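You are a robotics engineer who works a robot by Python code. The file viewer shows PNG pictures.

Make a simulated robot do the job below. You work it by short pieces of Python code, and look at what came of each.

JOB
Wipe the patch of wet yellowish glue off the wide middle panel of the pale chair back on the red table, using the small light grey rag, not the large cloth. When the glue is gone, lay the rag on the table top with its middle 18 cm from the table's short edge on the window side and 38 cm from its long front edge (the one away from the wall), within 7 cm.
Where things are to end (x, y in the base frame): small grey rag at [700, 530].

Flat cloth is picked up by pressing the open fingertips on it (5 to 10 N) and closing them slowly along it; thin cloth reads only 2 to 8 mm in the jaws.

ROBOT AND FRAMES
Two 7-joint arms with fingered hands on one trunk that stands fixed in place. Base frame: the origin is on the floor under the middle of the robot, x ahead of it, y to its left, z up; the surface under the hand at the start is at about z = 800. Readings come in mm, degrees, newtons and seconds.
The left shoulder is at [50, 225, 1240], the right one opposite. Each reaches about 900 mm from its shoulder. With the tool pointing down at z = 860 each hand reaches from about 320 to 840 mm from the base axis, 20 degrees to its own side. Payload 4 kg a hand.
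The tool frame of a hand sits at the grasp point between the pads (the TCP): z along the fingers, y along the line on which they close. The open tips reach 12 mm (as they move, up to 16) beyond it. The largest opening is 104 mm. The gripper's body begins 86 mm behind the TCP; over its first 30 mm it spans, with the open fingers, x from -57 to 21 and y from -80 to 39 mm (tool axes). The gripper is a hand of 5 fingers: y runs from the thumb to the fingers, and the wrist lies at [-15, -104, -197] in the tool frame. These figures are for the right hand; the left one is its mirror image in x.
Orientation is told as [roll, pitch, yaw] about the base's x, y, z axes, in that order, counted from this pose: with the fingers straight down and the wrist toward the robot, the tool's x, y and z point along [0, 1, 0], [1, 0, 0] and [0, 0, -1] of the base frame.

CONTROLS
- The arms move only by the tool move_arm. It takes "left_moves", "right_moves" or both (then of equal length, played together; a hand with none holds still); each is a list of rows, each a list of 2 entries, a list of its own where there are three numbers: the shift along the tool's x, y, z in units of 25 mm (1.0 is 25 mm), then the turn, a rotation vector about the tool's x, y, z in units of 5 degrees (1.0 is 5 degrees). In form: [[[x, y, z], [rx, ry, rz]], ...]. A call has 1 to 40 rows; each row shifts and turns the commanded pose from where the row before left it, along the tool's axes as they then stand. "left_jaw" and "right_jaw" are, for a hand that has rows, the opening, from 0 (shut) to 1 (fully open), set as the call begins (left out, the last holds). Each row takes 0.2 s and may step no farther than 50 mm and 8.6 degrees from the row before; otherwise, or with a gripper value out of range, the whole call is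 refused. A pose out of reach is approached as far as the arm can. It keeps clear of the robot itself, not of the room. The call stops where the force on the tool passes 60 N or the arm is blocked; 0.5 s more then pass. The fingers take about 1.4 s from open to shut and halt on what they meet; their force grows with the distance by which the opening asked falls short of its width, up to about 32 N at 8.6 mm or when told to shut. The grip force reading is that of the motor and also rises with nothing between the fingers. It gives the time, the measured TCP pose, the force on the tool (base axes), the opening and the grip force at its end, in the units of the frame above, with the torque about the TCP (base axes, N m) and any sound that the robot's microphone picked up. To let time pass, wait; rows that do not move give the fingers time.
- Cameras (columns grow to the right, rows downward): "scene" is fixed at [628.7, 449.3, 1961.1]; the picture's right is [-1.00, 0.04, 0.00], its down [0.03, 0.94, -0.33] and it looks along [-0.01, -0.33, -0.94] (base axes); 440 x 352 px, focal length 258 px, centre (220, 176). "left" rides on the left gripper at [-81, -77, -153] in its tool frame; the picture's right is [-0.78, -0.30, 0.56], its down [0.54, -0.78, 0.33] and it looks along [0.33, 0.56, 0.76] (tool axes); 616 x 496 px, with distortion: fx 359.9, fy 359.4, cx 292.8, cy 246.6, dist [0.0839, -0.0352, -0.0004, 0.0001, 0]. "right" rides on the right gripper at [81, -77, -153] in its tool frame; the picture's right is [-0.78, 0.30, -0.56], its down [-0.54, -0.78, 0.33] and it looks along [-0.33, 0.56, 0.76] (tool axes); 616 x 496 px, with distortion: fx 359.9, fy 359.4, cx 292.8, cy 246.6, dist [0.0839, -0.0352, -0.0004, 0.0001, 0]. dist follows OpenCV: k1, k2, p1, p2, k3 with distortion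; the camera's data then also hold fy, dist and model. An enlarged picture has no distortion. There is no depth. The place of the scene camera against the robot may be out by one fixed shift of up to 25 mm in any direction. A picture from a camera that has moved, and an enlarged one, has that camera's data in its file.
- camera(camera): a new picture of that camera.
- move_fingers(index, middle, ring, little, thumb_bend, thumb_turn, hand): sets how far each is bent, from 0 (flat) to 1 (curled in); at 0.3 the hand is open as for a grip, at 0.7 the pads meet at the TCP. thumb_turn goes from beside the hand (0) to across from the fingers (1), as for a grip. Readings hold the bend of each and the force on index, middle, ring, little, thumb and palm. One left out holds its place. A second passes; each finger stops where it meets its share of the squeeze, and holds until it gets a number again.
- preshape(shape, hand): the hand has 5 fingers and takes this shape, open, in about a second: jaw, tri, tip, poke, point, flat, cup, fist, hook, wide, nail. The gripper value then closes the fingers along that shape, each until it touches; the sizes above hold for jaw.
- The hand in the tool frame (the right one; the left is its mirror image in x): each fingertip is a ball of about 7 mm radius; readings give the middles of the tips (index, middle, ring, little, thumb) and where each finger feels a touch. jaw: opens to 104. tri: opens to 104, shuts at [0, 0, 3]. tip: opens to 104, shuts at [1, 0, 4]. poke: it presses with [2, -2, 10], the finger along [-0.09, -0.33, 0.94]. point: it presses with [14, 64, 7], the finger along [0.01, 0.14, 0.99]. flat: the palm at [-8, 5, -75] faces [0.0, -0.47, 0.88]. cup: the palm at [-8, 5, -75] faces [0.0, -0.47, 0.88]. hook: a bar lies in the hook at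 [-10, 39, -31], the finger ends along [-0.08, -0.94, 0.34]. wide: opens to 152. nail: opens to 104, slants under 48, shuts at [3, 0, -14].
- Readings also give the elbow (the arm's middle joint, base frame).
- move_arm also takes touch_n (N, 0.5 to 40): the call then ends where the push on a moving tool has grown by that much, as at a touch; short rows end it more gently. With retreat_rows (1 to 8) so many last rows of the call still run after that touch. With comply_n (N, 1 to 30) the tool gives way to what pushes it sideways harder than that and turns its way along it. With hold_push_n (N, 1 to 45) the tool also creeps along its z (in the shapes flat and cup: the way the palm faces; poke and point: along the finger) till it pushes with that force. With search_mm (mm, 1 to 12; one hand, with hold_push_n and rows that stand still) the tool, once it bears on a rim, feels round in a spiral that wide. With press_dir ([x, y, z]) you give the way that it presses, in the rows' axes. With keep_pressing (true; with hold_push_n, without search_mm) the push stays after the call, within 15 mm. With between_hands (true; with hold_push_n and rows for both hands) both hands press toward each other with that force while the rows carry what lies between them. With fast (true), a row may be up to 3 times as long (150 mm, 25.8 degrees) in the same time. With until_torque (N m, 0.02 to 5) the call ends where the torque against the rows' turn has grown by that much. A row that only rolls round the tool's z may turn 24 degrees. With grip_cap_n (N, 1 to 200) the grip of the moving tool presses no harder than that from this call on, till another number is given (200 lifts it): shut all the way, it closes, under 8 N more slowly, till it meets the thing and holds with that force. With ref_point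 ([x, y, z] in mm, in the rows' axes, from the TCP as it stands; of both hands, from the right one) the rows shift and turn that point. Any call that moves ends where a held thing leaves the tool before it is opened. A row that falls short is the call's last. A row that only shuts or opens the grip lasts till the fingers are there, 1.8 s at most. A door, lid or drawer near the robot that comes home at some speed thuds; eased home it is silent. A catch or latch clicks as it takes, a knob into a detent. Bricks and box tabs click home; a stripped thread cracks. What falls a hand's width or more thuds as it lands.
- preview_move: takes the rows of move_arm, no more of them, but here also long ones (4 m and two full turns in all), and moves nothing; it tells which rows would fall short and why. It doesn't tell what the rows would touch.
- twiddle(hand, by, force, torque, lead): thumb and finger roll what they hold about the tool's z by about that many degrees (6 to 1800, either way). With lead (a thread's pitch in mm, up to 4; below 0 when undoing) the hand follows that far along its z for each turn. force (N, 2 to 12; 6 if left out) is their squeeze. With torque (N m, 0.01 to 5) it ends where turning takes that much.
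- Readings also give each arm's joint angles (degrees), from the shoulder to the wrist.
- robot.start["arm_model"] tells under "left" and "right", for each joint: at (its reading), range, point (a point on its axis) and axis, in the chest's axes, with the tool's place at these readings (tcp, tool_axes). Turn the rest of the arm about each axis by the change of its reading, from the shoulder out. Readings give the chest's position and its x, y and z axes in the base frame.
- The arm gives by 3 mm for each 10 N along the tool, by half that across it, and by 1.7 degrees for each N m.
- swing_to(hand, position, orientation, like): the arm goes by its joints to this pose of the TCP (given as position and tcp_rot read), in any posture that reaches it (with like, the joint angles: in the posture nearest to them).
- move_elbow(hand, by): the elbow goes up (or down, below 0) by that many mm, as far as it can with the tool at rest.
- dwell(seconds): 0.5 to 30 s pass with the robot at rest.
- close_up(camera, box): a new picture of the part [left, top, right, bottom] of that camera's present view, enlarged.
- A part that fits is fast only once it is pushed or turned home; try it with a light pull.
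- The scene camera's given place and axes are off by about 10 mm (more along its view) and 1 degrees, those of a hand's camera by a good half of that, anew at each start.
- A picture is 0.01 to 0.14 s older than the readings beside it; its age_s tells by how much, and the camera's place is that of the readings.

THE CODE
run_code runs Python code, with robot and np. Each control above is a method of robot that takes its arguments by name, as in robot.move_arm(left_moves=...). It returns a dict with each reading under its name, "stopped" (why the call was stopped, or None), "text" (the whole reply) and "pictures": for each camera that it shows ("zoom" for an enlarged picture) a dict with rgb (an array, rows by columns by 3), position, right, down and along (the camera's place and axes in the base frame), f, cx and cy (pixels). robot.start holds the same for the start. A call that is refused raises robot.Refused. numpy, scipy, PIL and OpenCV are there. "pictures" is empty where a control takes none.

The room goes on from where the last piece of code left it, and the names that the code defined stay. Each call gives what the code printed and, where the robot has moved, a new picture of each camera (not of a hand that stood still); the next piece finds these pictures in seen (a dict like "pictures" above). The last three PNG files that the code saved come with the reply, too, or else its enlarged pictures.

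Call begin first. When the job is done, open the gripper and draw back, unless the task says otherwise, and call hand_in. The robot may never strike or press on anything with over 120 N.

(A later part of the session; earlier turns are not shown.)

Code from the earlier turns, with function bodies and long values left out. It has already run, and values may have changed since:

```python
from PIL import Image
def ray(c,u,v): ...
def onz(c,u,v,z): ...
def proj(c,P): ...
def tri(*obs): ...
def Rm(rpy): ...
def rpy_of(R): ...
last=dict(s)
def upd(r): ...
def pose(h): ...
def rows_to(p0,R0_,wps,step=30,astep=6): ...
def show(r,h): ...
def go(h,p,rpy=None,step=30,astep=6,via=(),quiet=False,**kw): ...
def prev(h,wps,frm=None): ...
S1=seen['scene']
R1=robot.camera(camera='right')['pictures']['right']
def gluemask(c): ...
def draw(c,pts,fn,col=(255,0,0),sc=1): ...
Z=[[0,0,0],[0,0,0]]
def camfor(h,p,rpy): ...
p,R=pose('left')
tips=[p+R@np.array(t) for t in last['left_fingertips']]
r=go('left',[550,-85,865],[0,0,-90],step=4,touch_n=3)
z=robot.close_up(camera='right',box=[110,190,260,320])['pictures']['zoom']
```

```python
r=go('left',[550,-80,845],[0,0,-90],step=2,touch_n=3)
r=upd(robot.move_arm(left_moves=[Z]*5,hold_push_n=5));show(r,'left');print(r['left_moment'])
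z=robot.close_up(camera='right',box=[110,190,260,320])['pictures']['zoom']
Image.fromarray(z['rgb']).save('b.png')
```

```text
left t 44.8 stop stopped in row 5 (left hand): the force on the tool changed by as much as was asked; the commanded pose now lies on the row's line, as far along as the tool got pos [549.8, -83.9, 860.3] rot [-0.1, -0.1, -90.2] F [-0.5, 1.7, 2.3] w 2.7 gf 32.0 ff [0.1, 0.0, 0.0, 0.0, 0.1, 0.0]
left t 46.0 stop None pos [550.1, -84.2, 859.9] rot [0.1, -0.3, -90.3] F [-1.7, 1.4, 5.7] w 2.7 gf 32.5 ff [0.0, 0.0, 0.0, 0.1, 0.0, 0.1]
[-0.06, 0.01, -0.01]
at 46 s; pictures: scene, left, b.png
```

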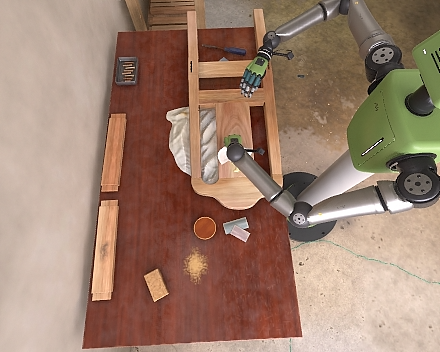

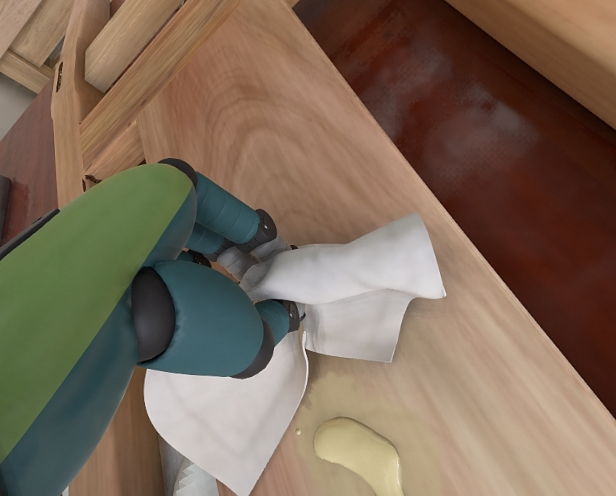

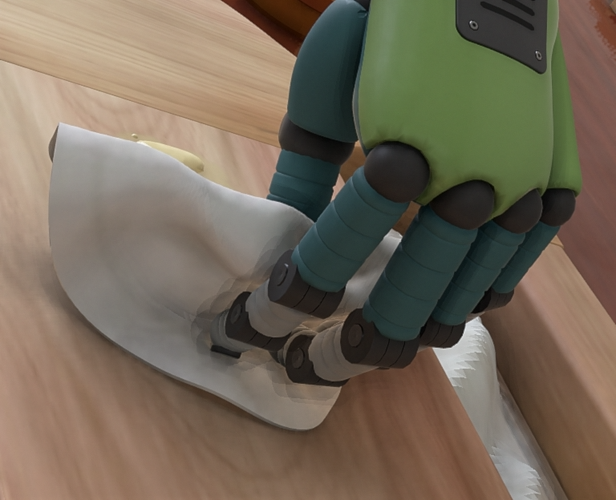

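```python
def slide(dxy,push=5,step=6,h='left',**kw):
    p,R=pose(h)
    rows=[]
    for d in dxy:
        d=np.array([d[0],d[1],0.]);n=int(max(1,np.ceil(np.linalg.norm(d)/step)))
        t=R.T@d/n/25
        rows+=[[[float(t[0]),float(t[1]),0.],[0,0,0]]]*n
    r=upd(robot.move_arm(**{h+'_moves':rows},hold_push_n=push,**kw));show(r,h);return r
for i in range(3):
    r=slide([(0,34)])
z=robot.close_up(camera='right',box=[100,160,250,290])['pictures']['zoom']
Image.fromarray(z['rgb']).save('a.png')
p,_=pose('left')
r=go('left',[p[0],p[1],900],[0,0,-90],step=10)
r=go('left',[550,-110,930],[0,0,-90],step=25)
z=robot.close_up(camera='left',box=[250,300,500,496])['pictures']['zoom']
Image.fromarray(z['rgb']).save('b.png')
```

```text
left t 47.8 stop None pos [549.7, -51.9, 860.2] rot [0.1, -0.2, -90.3] F [0.4, -0.7, 2.6] w 2.7 gf 32.0 ff [0.1, 0.0, 0.0, 0.0, 0.0, 0.0]
left t 49.4 stop None pos [549.3, -16.6, 857.1] rot [0.1, -0.3, -90.4] F [-1.2, -0.3, 3.4] w 2.7 gf 31.7 ff [0.0, 0.0, 0.1, 0.1, 0.1, 0.0]
left t 51.0 stop None pos [549.3, 16.8, 854.3] rot [0.1, -0.3, -90.4] F [-0.4, -0.9, 4.5] w 2.7 gf 31.8 ff [0.1, 0.1, 0.0, 0.0, 0.0, 0.0]
left t 52.7 stop None pos [549.1, 18.1, 898.7] rot [0.0, 0.4, -89.7] F [-0.4, 0.2, 0.4] w 2.7 gf 31.9 ff [0.1, 0.1, 0.0, 0.0, 0.0, 0.1]
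left t 54.3 stop None pos [552.2, -110.0, 929.7] rot [-0.1, 0.1, -89.7] F [-0.2, -0.1, 0.3] w 2.7 gf 31.9 ff [0.0, 0.0, 0.0, 0.0, 0.0, 0.0]
at 54 s; pictures: scene, left, a.png, b.png
```

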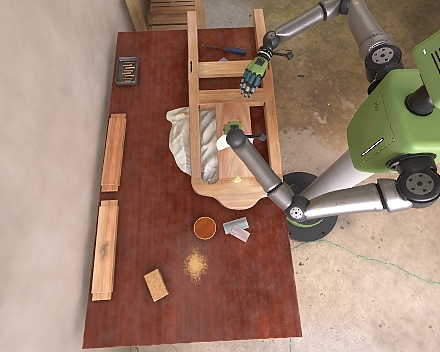

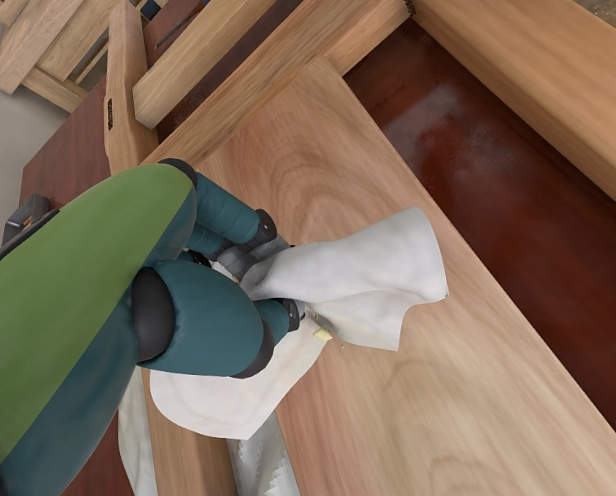

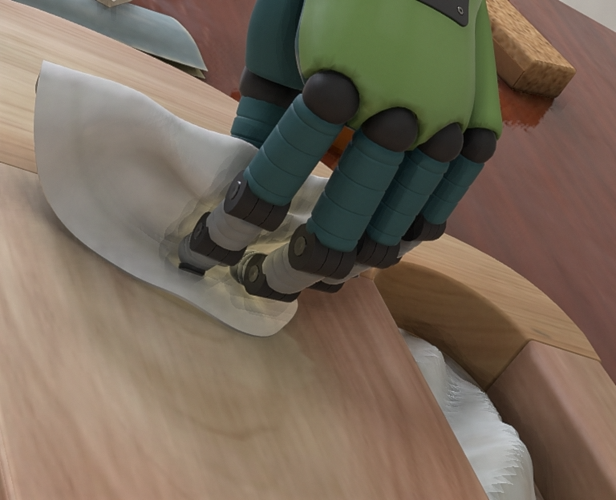

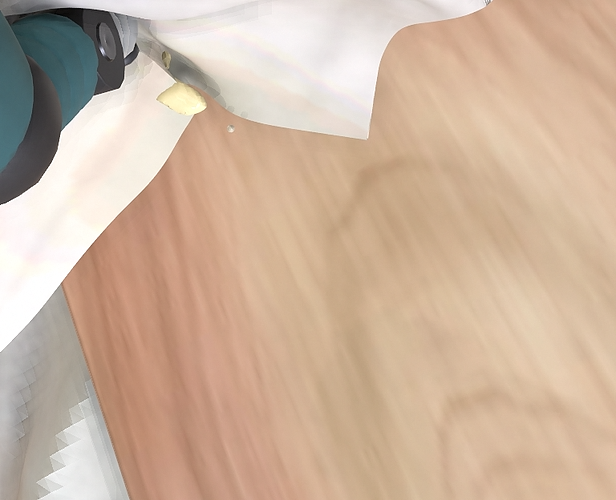

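```python
z=robot.close_up(camera='scene',box=[200,150,275,210])['pictures']['zoom'];ZS=z
Image.fromarray(z['rgb']).save('a.png')
r=go('left',[590,-20,990],[0,0,-90],step=25)
z=robot.close_up(camera='left',box=[290,320,510,496])['pictures']['zoom'];ZL=z
Image.fromarray(z['rgb']).save('b.png')
z=robot.close_up(camera='right',box=[70,180,220,300])['pictures']['zoom'];ZR=z
Image.fromarray(z['rgb']).save('c.png')
```

```text
left t 58.0 stop None pos [588.2, -17.5, 989.1] rot [0.0, -0.2, -90.2] F [0.0, -1.3, 0.6] w 2.7 gf 32.1 ff [0.0, 0.1, 0.0, 0.0, 0.0, 0.1]
at 58 s; pictures: scene, left, a.png, b.png, c.png
```

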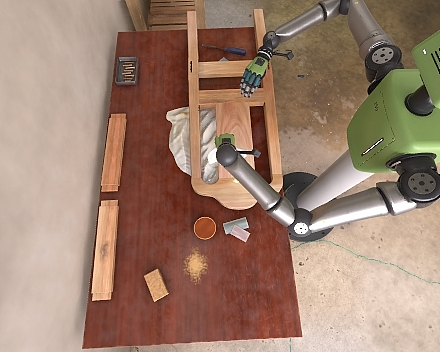

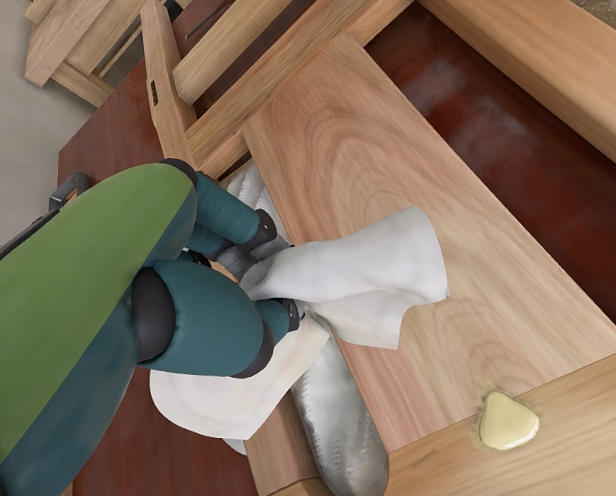

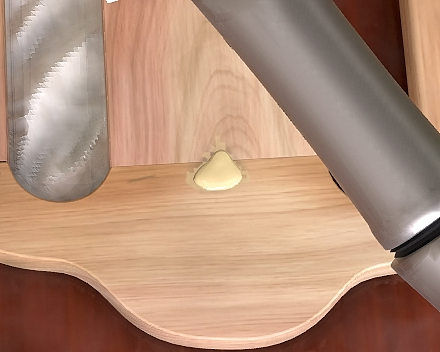

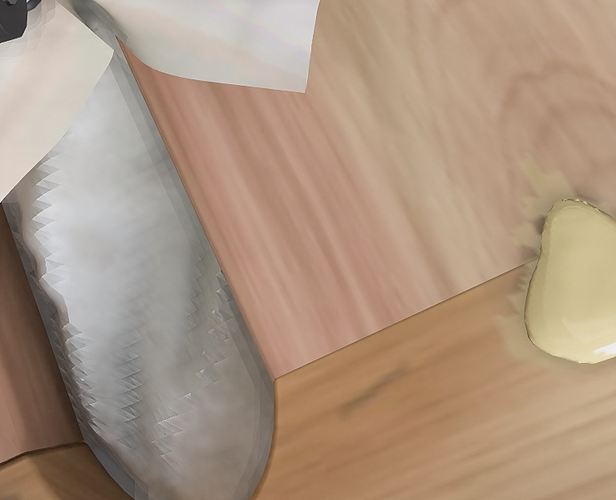

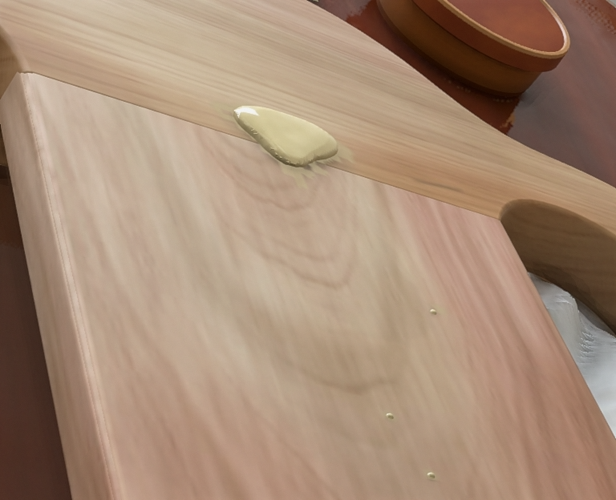

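```python
L4=seen['left']
print('blob',tri((L4,509,421),(ZR,286,136)))
for u,v in[(433,312),(390,415),(431,475)]: print(onz(ZR,u,v,847))
for u,v in[(234,112),(338,150),(298,166),(290,115)]: print(onz(ZR,u,v,843))
for u,v in[(492,391),(481,440),(505,450),(538,425)]: print(onz(L4,u,v,843))
z=robot.close_up(camera='right',box=[80,240,230,360])['pictures']['zoom']
Image.fromarray(z['rgb']).save('a.png')
z=robot.close_up(camera='left',box=[440,360,580,472])['pictures']['zoom']
Image.fromarray(z['rgb']).save('b.png')
z=robot.close_up(camera='right',box=[170,90,310,210])['pictures']['zoom']
Image.fromarray(z['rgb']).save('c.png')
```

```text
blob (array([541.89,  49.1 , 853.3 ]), [4.9, 4.9])
[588.55 -17.84 847.  ]
[559.68 -73.37 847.  ]
[567.31 -95.31 847.  ]
[537.67  69.9  843.  ]
[575.51  68.77 843.  ]
[556.8   49.49 843.  ]
[559.73  81.04 843.  ]
[537.5   32.11 843.  ]
[560.03  55.09 843.  ]
[549.91  64.07 843.  ]
[524.86  57.76 843.  ]
at 61 s; pictures: a.png, b.png, c.png
```

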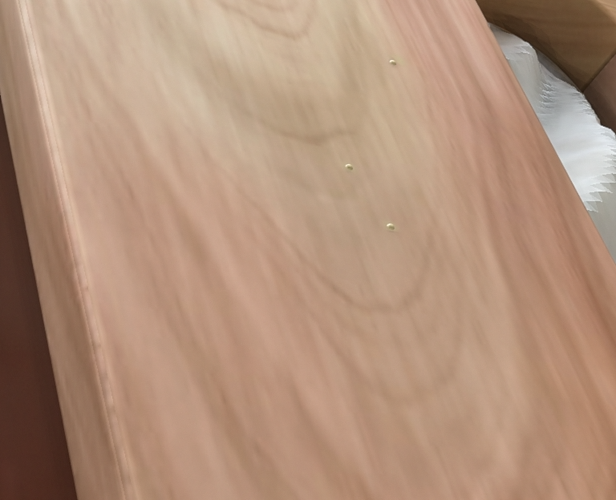

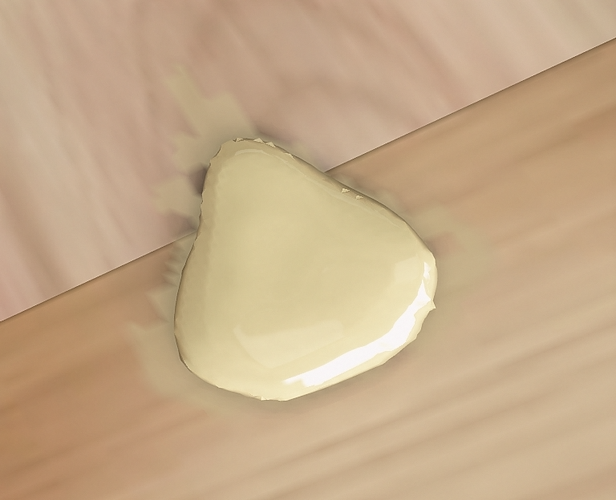

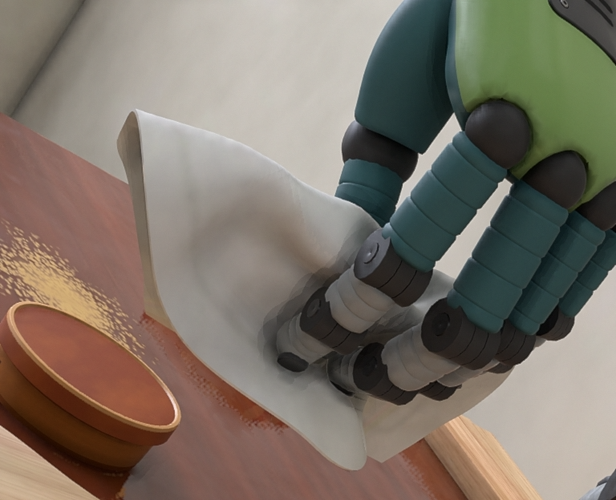

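```python
r=go('left',[546,48,880],[0,0,-90],step=20,via=[([546,48,930],None)])
r=go('left',[546,48,843],[0,0,-90],step=2,touch_n=3)
r=upd(robot.move_arm(left_moves=[Z]*20,hold_push_n=6));show(r,'left')
z=robot.close_up(camera='right',box=[90,150,240,270])['pictures']['zoom']
Image.fromarray(z['rgb']).save('a.png')
z=robot.close_up(camera='left',box=[200,250,500,490])['pictures']['zoom']
Image.fromarray(z['rgb']).save('b.png')
```

```text
left t 65.0 stop None pos [545.8, 44.8, 879.8] rot [-0.1, -0.1, -90.2] F [0.5, 0.6, -0.4] w 2.7 gf 32.4 ff [0.0, 0.1, 0.0, 0.1, 0.0, 0.1]
left t 68.9 stop stopped in row 17 (left hand): the force on the tool changed by as much as was asked; the commanded pose now lies on the row's line, as far along as the tool got pos [546.6, 47.8, 853.1] rot [-0.1, -0.1, -89.6] F [0.0, 0.2, 1.5] w 2.7 gf 31.6 ff [0.1, 0.0, 0.1, 0.0, 0.0, 0.1]
left t 73.0 stop None pos [546.8, 48.0, 852.7] rot [0.0, 0.0, -89.9] F [-0.2, 1.2, 6.8] w 2.7 gf 31.6 ff [0.0, 0.0, 0.1, 0.0, 0.1, 0.1]
at 73 s; pictures: scene, left, a.png, b.png
```

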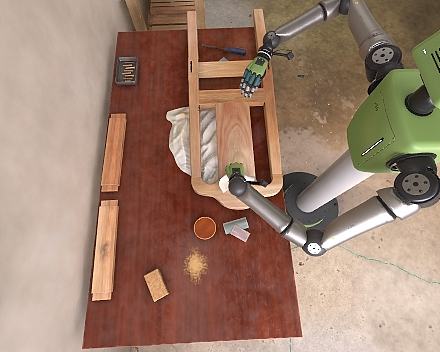

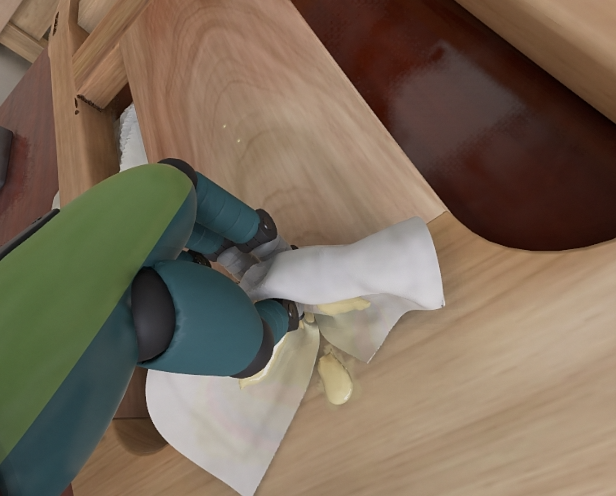

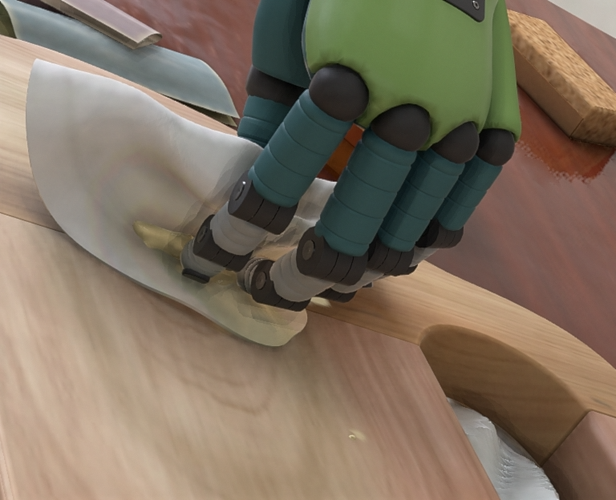

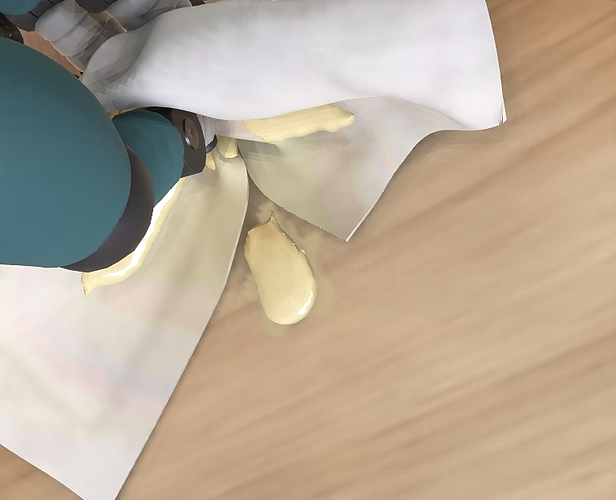

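```python
ZA=robot.close_up(camera='left',box=[200,250,500,490])['pictures']['zoom']
print('out',onz(ZA,283,275,843),'pokeR',onz(ZA,300,125,846),'pokeL',onz(ZA,120,265,846))
r=upd(robot.dwell(seconds=8));show(r,'left')
z=robot.close_up(camera='left',box=[200,250,500,490])['pictures']['zoom']
Image.fromarray(z['rgb']).save('b.png')
z=robot.close_up(camera='right',box=[90,150,240,270])['pictures']['zoom']
Image.fromarray(z['rgb']).save('a.png')
```

```text
out [538.27  83.7  843.  ] pokeR [519.25  55.61 846.  ] pokeL [579.33  64.15 846.  ]
left t 81.0 stop None pos [546.9, 48.1, 852.7] rot [0.1, -0.1, -89.9] F [-0.3, 1.2, 4.5] w 2.7 gf 31.4 ff [0.0, 0.0, 0.0, 0.1, 0.1, 0.0]
at 81 s; pictures: scene, b.png, a.png
```

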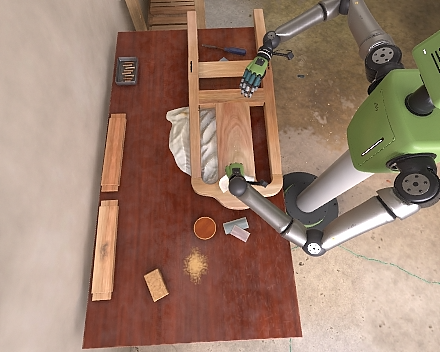

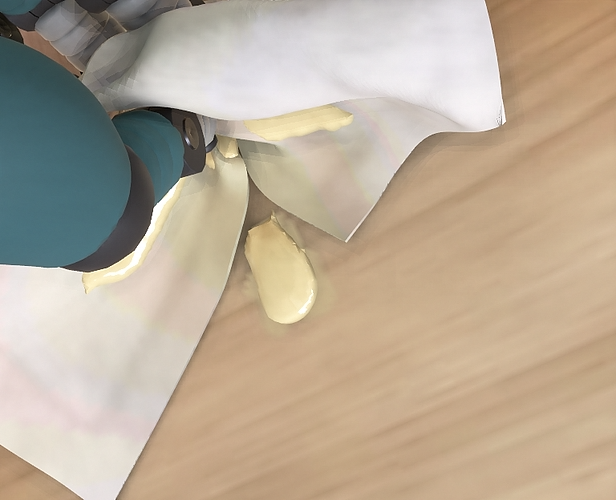

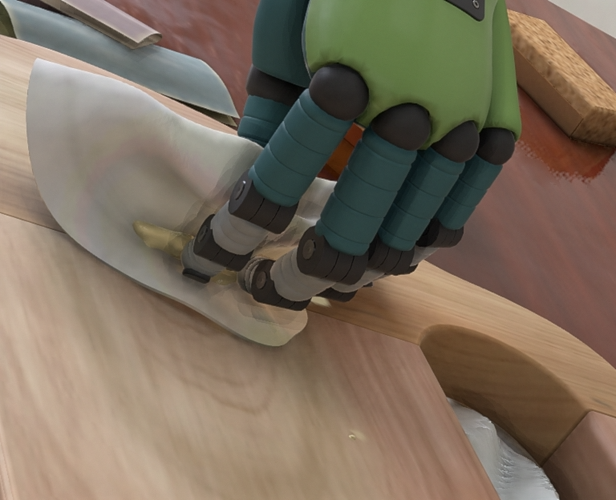

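```python
def path_slide(pts,push=6,step=6):
    p,R=pose('left');cur=p[:2].copy();rows=[]
    for q in pts:
        q=np.array(q,float);d=q-cur;n=int(max(1,np.ceil(np.linalg.norm(d)/step)))
        t=R.T@np.array([d[0],d[1],0])/n/25
        rows+=[[[float(t[0]),float(t[1]),0.],[0,0,0]]]*n;cur=q
    for i in range(0,len(rows),40):
        r=upd(robot.move_arm(left_moves=rows[i:i+40],hold_push_n=push));show(r,'left')
        if r['stopped']: break
    return r
def circ(c,rx,ry,n=1,k=18,a0=-90):
    return [(c[0]+rx*np.cos(np.radians(a0)+2*np.pi*i/k),c[1]+ry*np.sin(np.radians(a0)+2*np.pi*i/k)) for i in range(n*k+1)]
r=path_slide(circ((546,60),14,12,n=2,k=16))
z=robot.close_up(camera='left',box=[200,250,500,490])['pictures']['zoom']
Image.fromarray(z['rgb']).save('a.png')
def look(pz=(585,30,990)):
    global ZL,ZR
    p,_=pose('left')
    go('left',[p[0],p[1],p[2]+30],[0,0,-90],step=6,quiet=True)
    go('left',pz,[0,0,-90],step=25,via=[([p[0],p[1],930],None)])
    ZL=robot.close_up(camera='left',box=[330,250,616,480])['pictures']['zoom']
    Image.fromarray(ZL['rgb']).save('b.png')
    ZR=robot.close_up(camera='right',box=[60,160,240,305])['pictures']['zoom']
    Image.fromarray(ZR['rgb']).save('c.png')
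look()
```

```text
left t 88.0 stop None pos [544.8, 48.9, 852.1] rot [-0.1, -0.1, -89.9] F [-2.3, 1.1, 6.9] w 2.7 gf 32.4 ff [0.1, 0.0, 0.1, 0.1, 0.0, 0.0]
left t 91.0 stop None pos [583.2, 33.3, 988.6] rot [-0.1, 0.1, -89.9] F [0.6, -0.6, -0.8] w 2.6 gf 32.3 ff [0.0, 0.1, 0.0, 0.0, 0.0, 0.0]
at 91 s; pictures: scene, left, a.png, b.png, c.png
```

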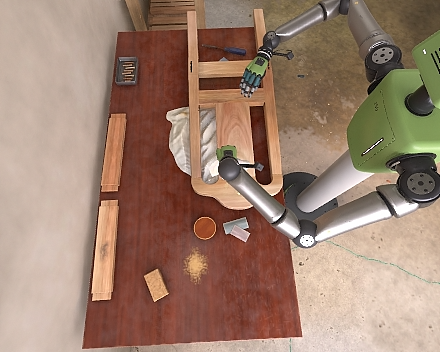

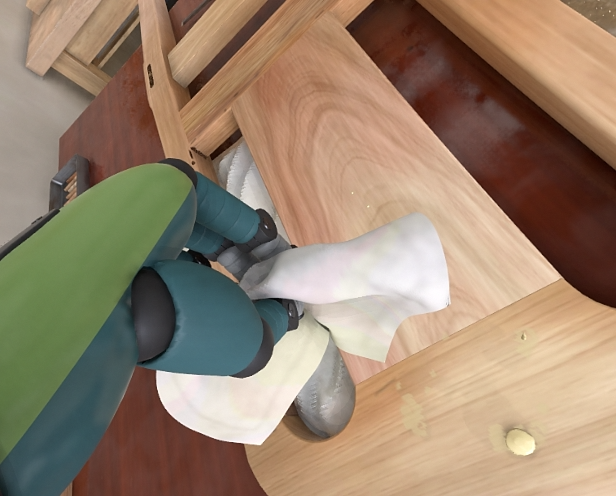

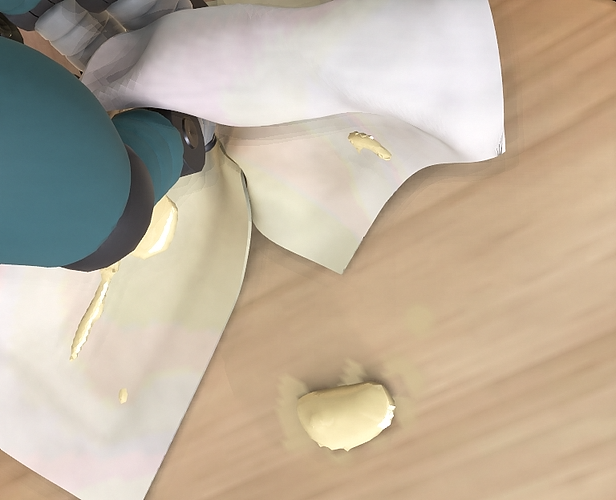

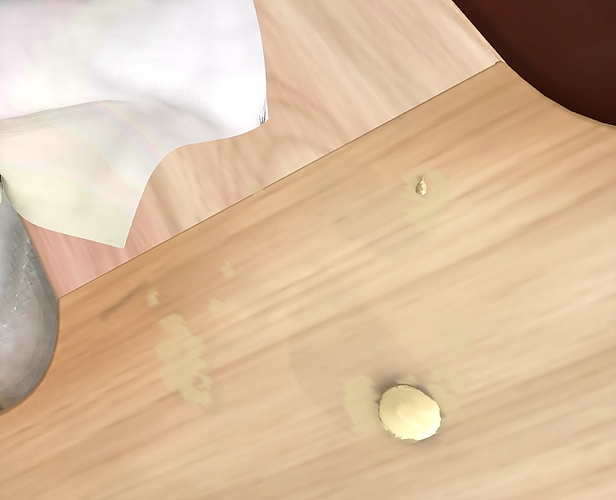

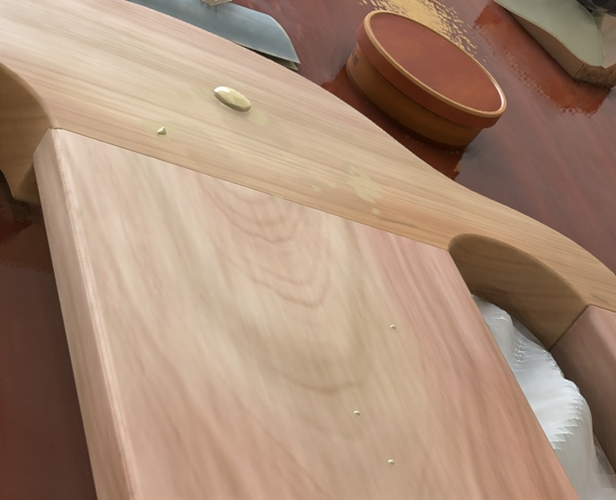

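```python
L5=robot.camera(camera='left')['pictures']['left']
print('bead',tri((ZL,409,412),(ZR,232,98)),onz(ZL,409,412,842),onz(ZR,232,98,842))
print('drop',tri((ZL,422,186),(ZR,161,131)),onz(ZL,422,186,843))
print('film',onz(ZL,185,360,843),onz(ZR,363,183,843))
print('specks',onz(L5,353,193,848),onz(L5,368,206,848))
print('crest',[onz(R1,u,v,842) for u,v in [(0,175),(40,140),(90,122),(150,120)]])
print('crest S',[onz(S1,u,v,842) for u,v in [(218,200),(237,209),(258,199)]])
r=go('left',[530,120,880],[0,0,-90],step=20,via=[([530,120,930],None)])
r=go('left',[530,120,840],[0,0,-90],step=2,touch_n=3)
z=robot.close_up(camera='right',box=[70,130,220,250])['pictures']['zoom']
Image.fromarray(z['rgb']).save('a.png')
```

```text
bead (array([538.07, 113.05, 849.1 ]), [4.7, 4.7]) [534.4 114.8 842. ] [548.62 126.33 842.  ]
drop (array([500.65,  61.07, 851.64]), [4.9, 4.9]) [495.94  61.39 843.  ]
film [589.37  79.94 843.  ] [604.62  92.18 843.  ]
specks [ 547.75 -119.02  848.  ] [541.25 -95.53 848.  ]
crest [array([520.15, 178.59, 842.  ]), array([568.13, 178.59, 842.  ]), array([615.38, 162.13, 842.  ]), array([663.04, 124.26, 842.  ])]
crest S [array([627.54, 171.18, 842.  ]), array([545.47, 214.73, 842.  ]), array([449.45, 173.02, 842.  ])]
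left t 93.4 stop None pos [531.3, 116.6, 879.1] rot [0.5, 0.1, -90.3] F [0.3, -0.6, 0.0] w 2.6 gf 32.2 ff [0.1, 0.0, 0.1, 0.0, 0.1, 0.0]
left t 97.6 stop stopped in row 18 (left hand): the force on the tool changed by as much as was asked; the commanded pose now lies on the row's line, as far along as the tool got pos [531.2, 121.6, 848.4] rot [-0.3, -0.1, -90.1] F [0.0, 0.0, 1.6] w 2.6 gf 32.2 ff [0.1, 0.1, 0.1, 0.0, 0.0, 0.0]
at 98 s; pictures: scene, left, a.png
```

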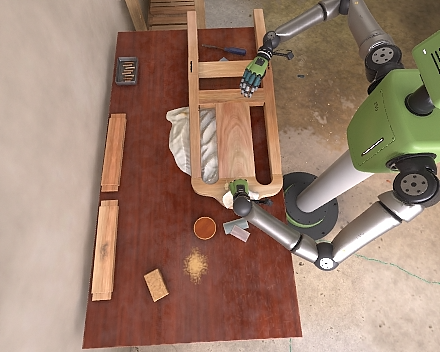

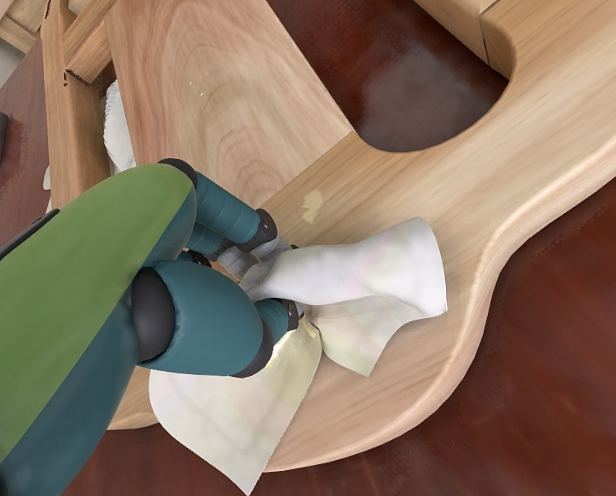

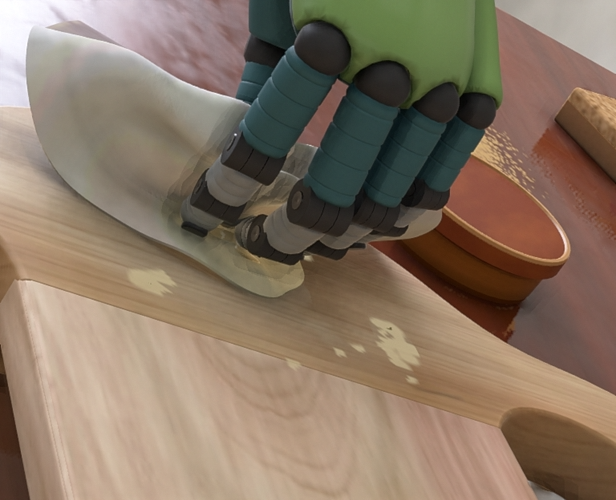

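```python
r=upd(robot.move_arm(left_moves=[Z]*4,hold_push_n=5));show(r,'left')
r=path_slide(circ((534,116),9,7,n=2,k=10,a0=90),push=5)
r=path_slide([(540,100),(598,92),(598,78),(500,78),(498,62),(598,62),(595,50),(520,48),(545,60)],push=5)
z=robot.close_up(camera='right',box=[90,150,240,270])['pictures']['zoom']
Image.fromarray(z['rgb']).save('a.png')
look((590,35,990))
```

```text
left t 98.7 stop None pos [530.9, 120.6, 847.1] rot [-0.2, -0.2, -90.0] F [0.3, 1.1, 6.9] w 2.6 gf 31.9 ff [0.0, 0.0, 0.1, 0.1, 0.0, 0.0]
left t 103.3 stop None pos [534.3, 122.1, 848.3] rot [0.2, -0.2, -89.9] F [2.0, -1.2, 4.0] w 2.6 gf 32.0 ff [0.1, 0.0, 0.0, 0.0, 0.0, 0.0]
left t 111.8 stop None pos [513.5, 62.1, 852.0] rot [-0.1, -0.3, -89.9] F [-1.7, 0.4, 4.2] w 2.7 gf 32.0 ff [0.0, 0.0, 0.2, 0.1, 0.1, 0.1]
left t 119.1 stop None pos [542.8, 62.4, 851.0] rot [-0.1, -0.3, -89.9] F [-1.7, -0.2, 4.3] w 2.7 gf 31.8 ff [0.0, 0.0, 0.0, 0.0, 0.1, 0.0]
left t 122.6 stop None pos [589.7, 35.1, 991.2] rot [-0.1, 0.0, -89.9] F [-0.1, 0.4, 0.0] w 2.7 gf 32.1 ff [0.1, 0.0, 0.0, 0.0, 0.0, 0.1]
at 123 s; pictures: scene, left, a.png, b.png, c.png
```

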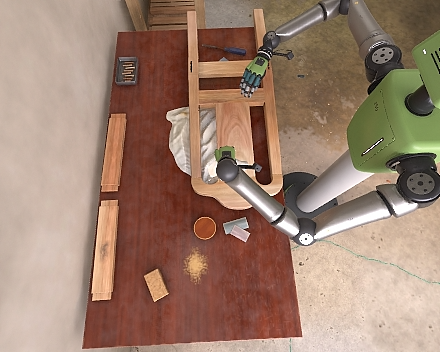

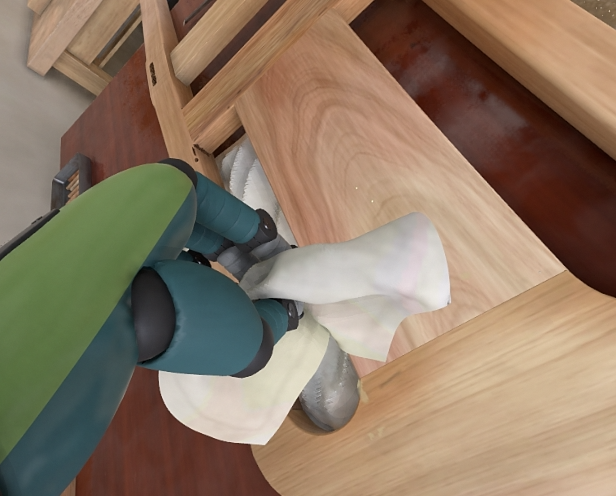

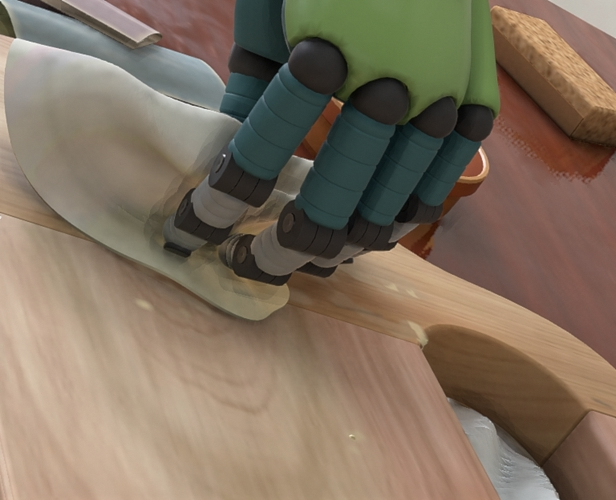

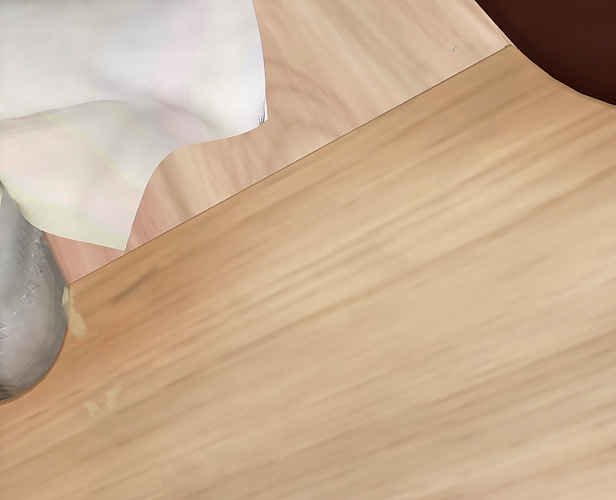

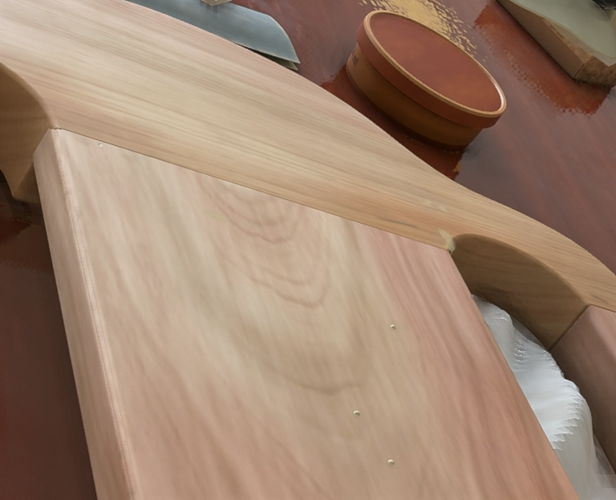

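```python
print('m1',onz(ZL,75,315,843),onz(ZR,446,241,843),'corner',onz(ZL,68,287,844),onz(ZR,450,250,844))
print('m2',onz(ZL,103,403,841),onz(ZR,432,205,841))
print('speck',onz(ZL,455,49,844),onz(ZR,101,145,844),'corner',onz(ZL,510,45,844),onz(ZR,55,130,844))
r=go('left',[622,108,880],[0,0,-90],step=20,via=[([622,108,930],None)])
r=go('left',[622,108,840],[0,0,-90],step=2,touch_n=3)
r=upd(robot.move_arm(left_moves=[Z]*4,hold_push_n=5));show(r,'left')
r=path_slide([(622,85),(620,52),(600,52),(618,62),(618,45),(590,30),(578,-10),(572,-45)],push=5)
z=robot.close_up(camera='right',box=[90,150,270,300])['pictures']['zoom']
Image.fromarray(z['rgb']).save('a.png')
```

```text
m1 [626.85  55.27 843.  ] [641.7   66.97 843.  ] corner [624.85  45.51 844.  ] [640.66  58.56 844.  ]
m2 [630.25  85.14 841.  ] [644.83  99.11 841.  ]
speck [469.65  32.31 844.  ] [485.75  48.62 844.  ] corner [456.76  38.83 844.  ] [469.96  48.37 844.  ]
left t 125.2 stop None pos [622.7, 107.0, 879.4] rot [0.0, 0.0, -89.9] F [-0.1, -0.2, 0.4] w 2.7 gf 32.0 ff [0.1, 0.1, 0.0, 0.0, 0.0, 0.1]
left t 129.2 stop stopped in row 18 (left hand): the force on the tool changed by as much as was asked; the commanded pose now lies on the row's line, as far along as the tool got pos [622.5, 106.7, 848.3] rot [0.0, -0.1, -89.9] F [0.2, -0.6, 3.1] w 2.7 gf 32.1 ff [0.1, 0.0, 0.0, 0.1, 0.0, 0.0]
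left t 130.2 stop None pos [622.7, 106.8, 847.8] rot [0.1, -0.2, -89.9] F [-0.2, 1.6, 5.6] w 2.7 gf 32.0 ff [0.0, 0.0, 0.1, 0.0, 0.1, 0.0]
left t 138.7 stop None pos [572.8, -42.1, 857.5] rot [0.4, -0.2, -90.0] F [-0.2, 2.9, 7.6] w 2.7 gf 32.2 ff [0.0, 0.0, 0.0, 0.1, 0.0, 0.1]
at 139 s; pictures: scene, left, a.png
```

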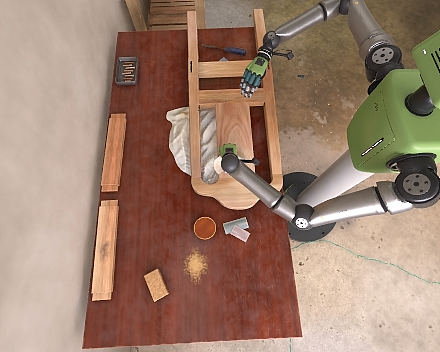

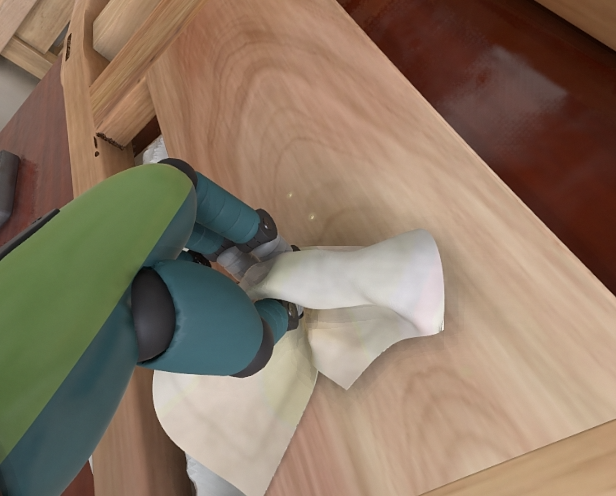

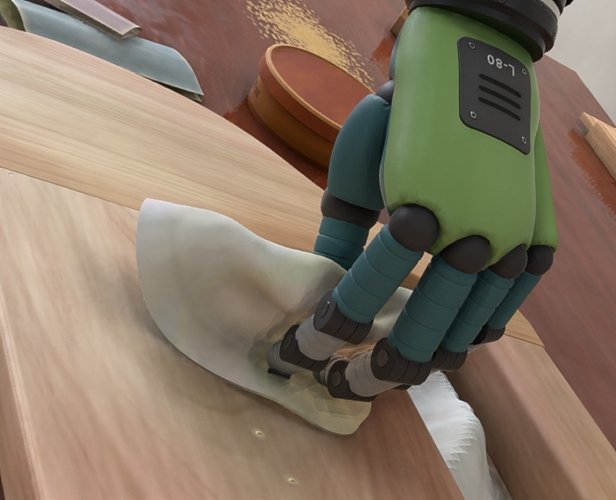

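```python
c=seen['left'];print(onz(c,290,195,850),onz(c,312,217,850))
r=path_slide([(548,-70),(548,-130),(558,-130),(558,-85),(540,-85),(540,-125),(530,-110),(530,-20),(495,15),(484,30),(484,48),(500,48),(490,30),(520,25)],push=5)
look((590,35,990))
```

```text
[ 551.26 -117.07  850.  ] [543.88 -92.33 850.  ]
left t 149.2 stop None pos [534.0, -115.8, 863.8] rot [0.3, -0.3, -90.2] F [1.2, -2.8, 4.0] w 2.7 gf 31.7 ff [0.0, 0.0, 0.0, 0.0, 0.0, 0.1]
left t 157.6 stop None pos [495.1, 27.5, 853.6] rot [0.2, -0.3, -90.3] F [-2.9, 0.4, 5.4] w 2.7 gf 32.1 ff [0.0, 0.1, 0.0, 0.1, 0.0, 0.0]
left t 159.1 stop None pos [518.6, 24.5, 853.4] rot [0.1, -0.3, -90.4] F [-2.4, 0.7, 5.2] w 2.7 gf 31.7 ff [0.1, 0.1, 0.0, 0.0, 0.0, 0.0]
left t 162.1 stop None pos [592.0, 34.1, 989.1] rot [-0.1, -0.1, -89.7] F [-0.2, -0.4, -0.3] w 2.7 gf 32.1 ff [0.1, 0.0, 0.1, 0.0, 0.0, 0.0]
at 162 s; pictures: scene, left, b.png, c.png
```

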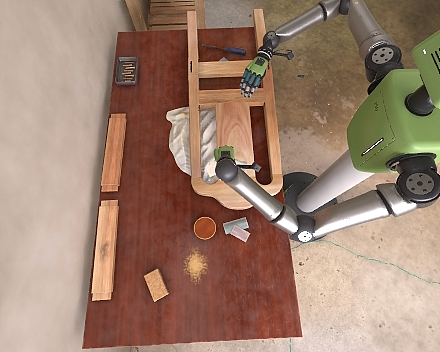

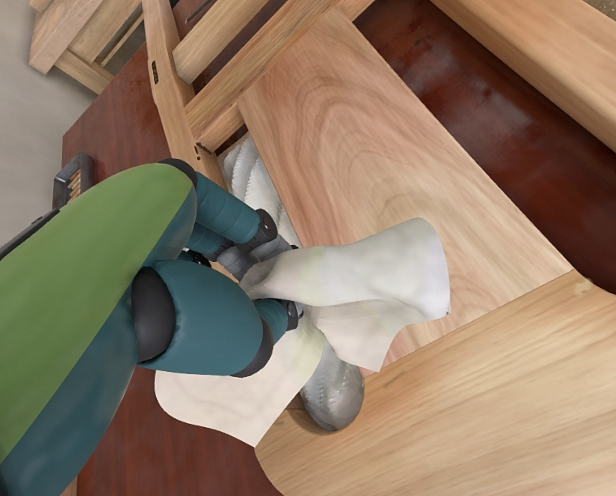

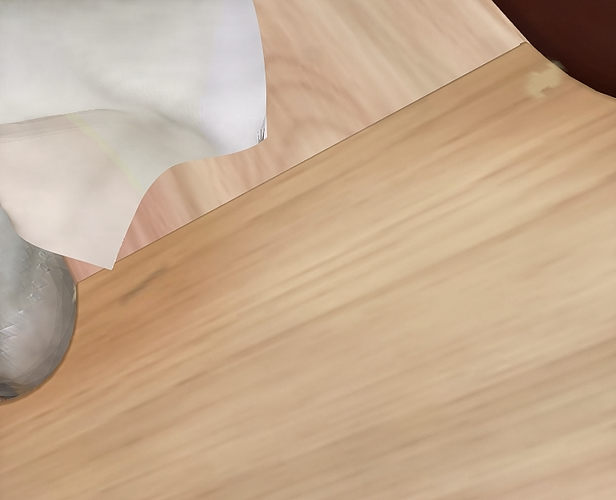

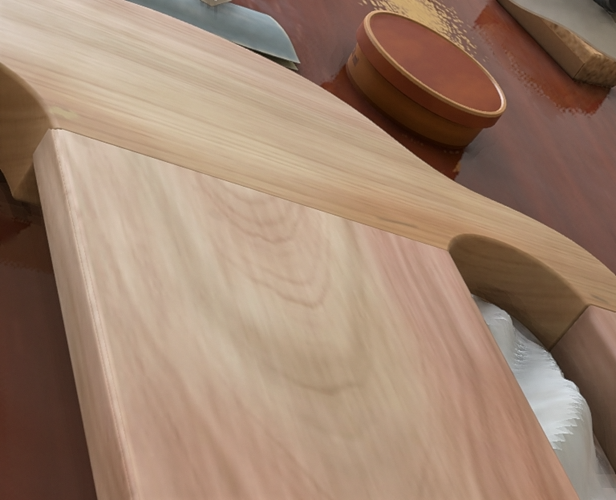

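```python
print('m',onz(ZL,543,82,843))
r=go('left',[456,72,880],[0,0,-90],step=20,via=[([456,72,930],None)])
r=go('left',[456,72,842],[0,0,-90],step=2,touch_n=3)
r=upd(robot.move_arm(left_moves=[Z]*4,hold_push_n=5));show(r,'left')
r=path_slide([(462,58),(480,58),(464,66),(466,54),(500,58),(550,65)],push=5)
look((560,35,990))
```

```text
m [458.77  50.6  843.  ]
left t 165.3 stop None pos [454.0, 72.2, 879.8] rot [-0.4, 0.0, -90.2] F [-0.2, 0.2, -1.2] w 2.7 gf 32.0 ff [0.0, 0.0, 0.0, 0.0, 0.1, 0.1]
left t 169.4 stop stopped in row 18 (left hand): the force on the tool changed by as much as was asked; the commanded pose now lies on the row's line, as far along as the tool got pos [455.9, 72.2, 850.8] rot [0.3, 0.0, -90.2] F [-0.4, 1.3, 1.8] w 2.7 gf 32.0 ff [0.0, 0.1, 0.1, 0.0, 0.0, 0.0]
left t 170.4 stop None pos [455.8, 72.3, 850.5] rot [0.4, -0.1, -90.2] F [-1.8, 0.4, 3.6] w 2.7 gf 32.2 ff [0.1, 0.1, 0.0, 0.1, 0.0, 0.0]
left t 176.3 stop None pos [549.5, 64.1, 850.4] rot [0.2, 0.2, -90.3] F [-0.9, -0.4, 4.2] w 2.7 gf 31.8 ff [0.0, 0.1, 0.1, 0.1, 0.0, 0.0]
left t 179.1 stop None pos [559.9, 37.8, 988.6] rot [-0.3, 0.4, -90.2] F [0.3, -0.6, 0.4] w 2.7 gf 31.3 ff [0.1, 0.0, 0.1, 0.1, 0.0, 0.0]
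at 179 s; pictures: scene, left, b.png, c.png
```

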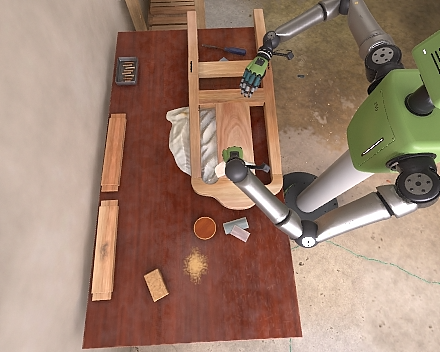

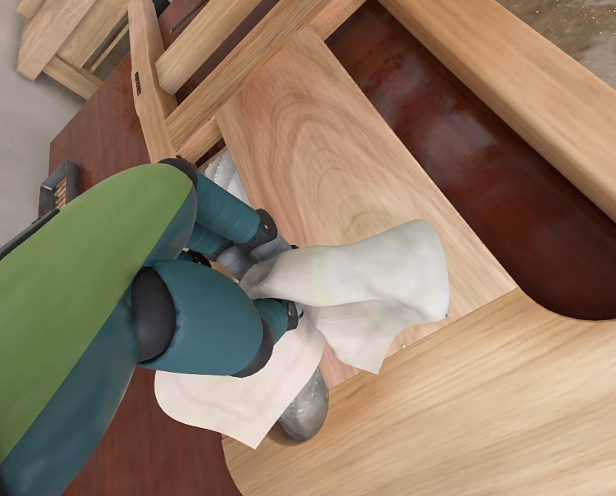

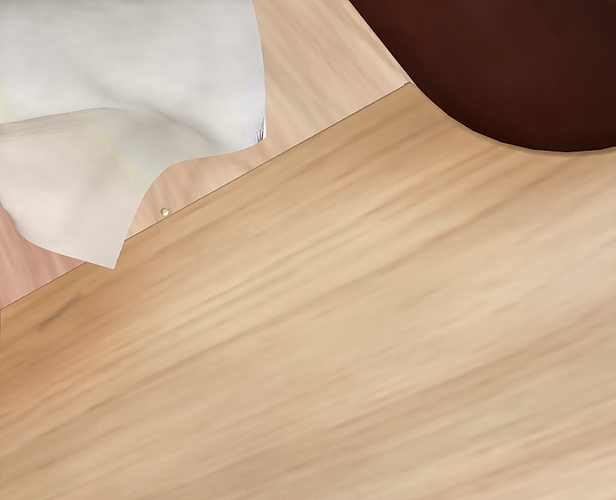

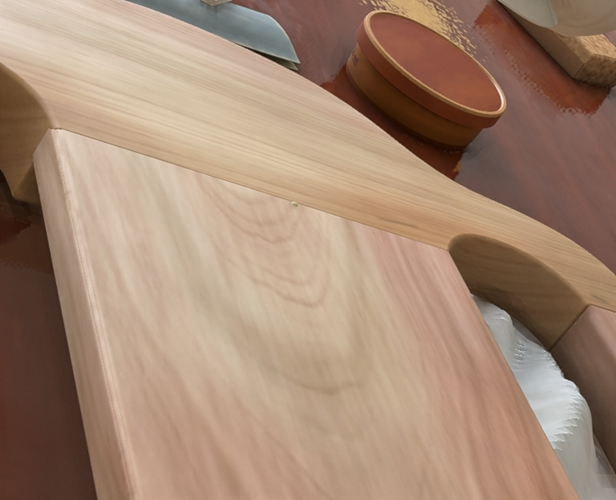

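```python
print('m',onz(ZL,165,212,844))
r=go('left',[550,58,880],[0,0,-90],step=20,via=[([550,58,930],None)])
r=go('left',[550,58,842],[0,0,-90],step=2,touch_n=3)
r=upd(robot.move_arm(left_moves=[Z]*4,hold_push_n=5));show(r,'left')
r=path_slide([(550,25),(560,25),(560,52),(542,52),(542,10),(550,-50),(565,-50),(565,10),(545,10),(545,-30)],push=5)
p,_=pose('left')
go('left',[p[0],p[1],p[2]+12],[0,0,-90],step=1.5)
look((590,35,990))
```

```text
m [548.05  39.97 844.  ]
left t 181.4 stop None pos [550.1, 55.9, 880.1] rot [0.2, -0.2, -90.2] F [0.0, -0.4, 0.7] w 2.6 gf 32.3 ff [0.1, 0.0, 0.1, 0.1, 0.1, 0.0]
left t 185.3 stop stopped in row 17 (left hand): the force on the tool changed by as much as was asked; the commanded pose now lies on the row's line, as far along as the tool got pos [551.5, 56.8, 851.8] rot [0.1, -0.1, -89.7] F [0.5, 0.2, 1.3] w 2.7 gf 31.5 ff [0.1, 0.1, 0.1, 0.0, 0.0, 0.0]
left t 186.3 stop None pos [551.7, 56.6, 851.3] rot [0.2, -0.2, -89.7] F [-1.8, 0.5, 6.2] w 2.7 gf 32.1 ff [0.1, 0.0, 0.0, 0.0, 0.0, 0.0]
left t 194.8 stop None pos [564.2, -32.1, 857.1] rot [-0.1, -0.1, -89.8] F [0.1, -2.1, 3.5] w 2.7 gf 32.0 ff [0.0, 0.0, 0.0, 0.0, 0.1, 0.0]
left t 198.9 stop None pos [543.7, -29.2, 856.4] rot [0.0, 0.0, -89.8] F [-0.5, 2.7, 7.1] w 2.7 gf 32.1 ff [0.0, 0.0, 0.1, 0.0, 0.1, 0.1]
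left t 201.0 stop None pos [544.8, -30.4, 866.3] rot [-0.2, 0.0, -89.6] F [-0.6, -0.6, 0.5] w 2.7 gf 32.2 ff [0.1, 0.1, 0.1, 0.1, 0.0, 0.1]
left t 204.0 stop None pos [590.1, 33.2, 991.0] rot [0.2, -0.5, -90.3] F [0.8, -1.2, -0.1] w 2.7 gf 32.3 ff [0.0, 0.0, 0.0, 0.1, 0.0, 0.0]
at 204 s; pictures: scene, left, b.png, c.png
```

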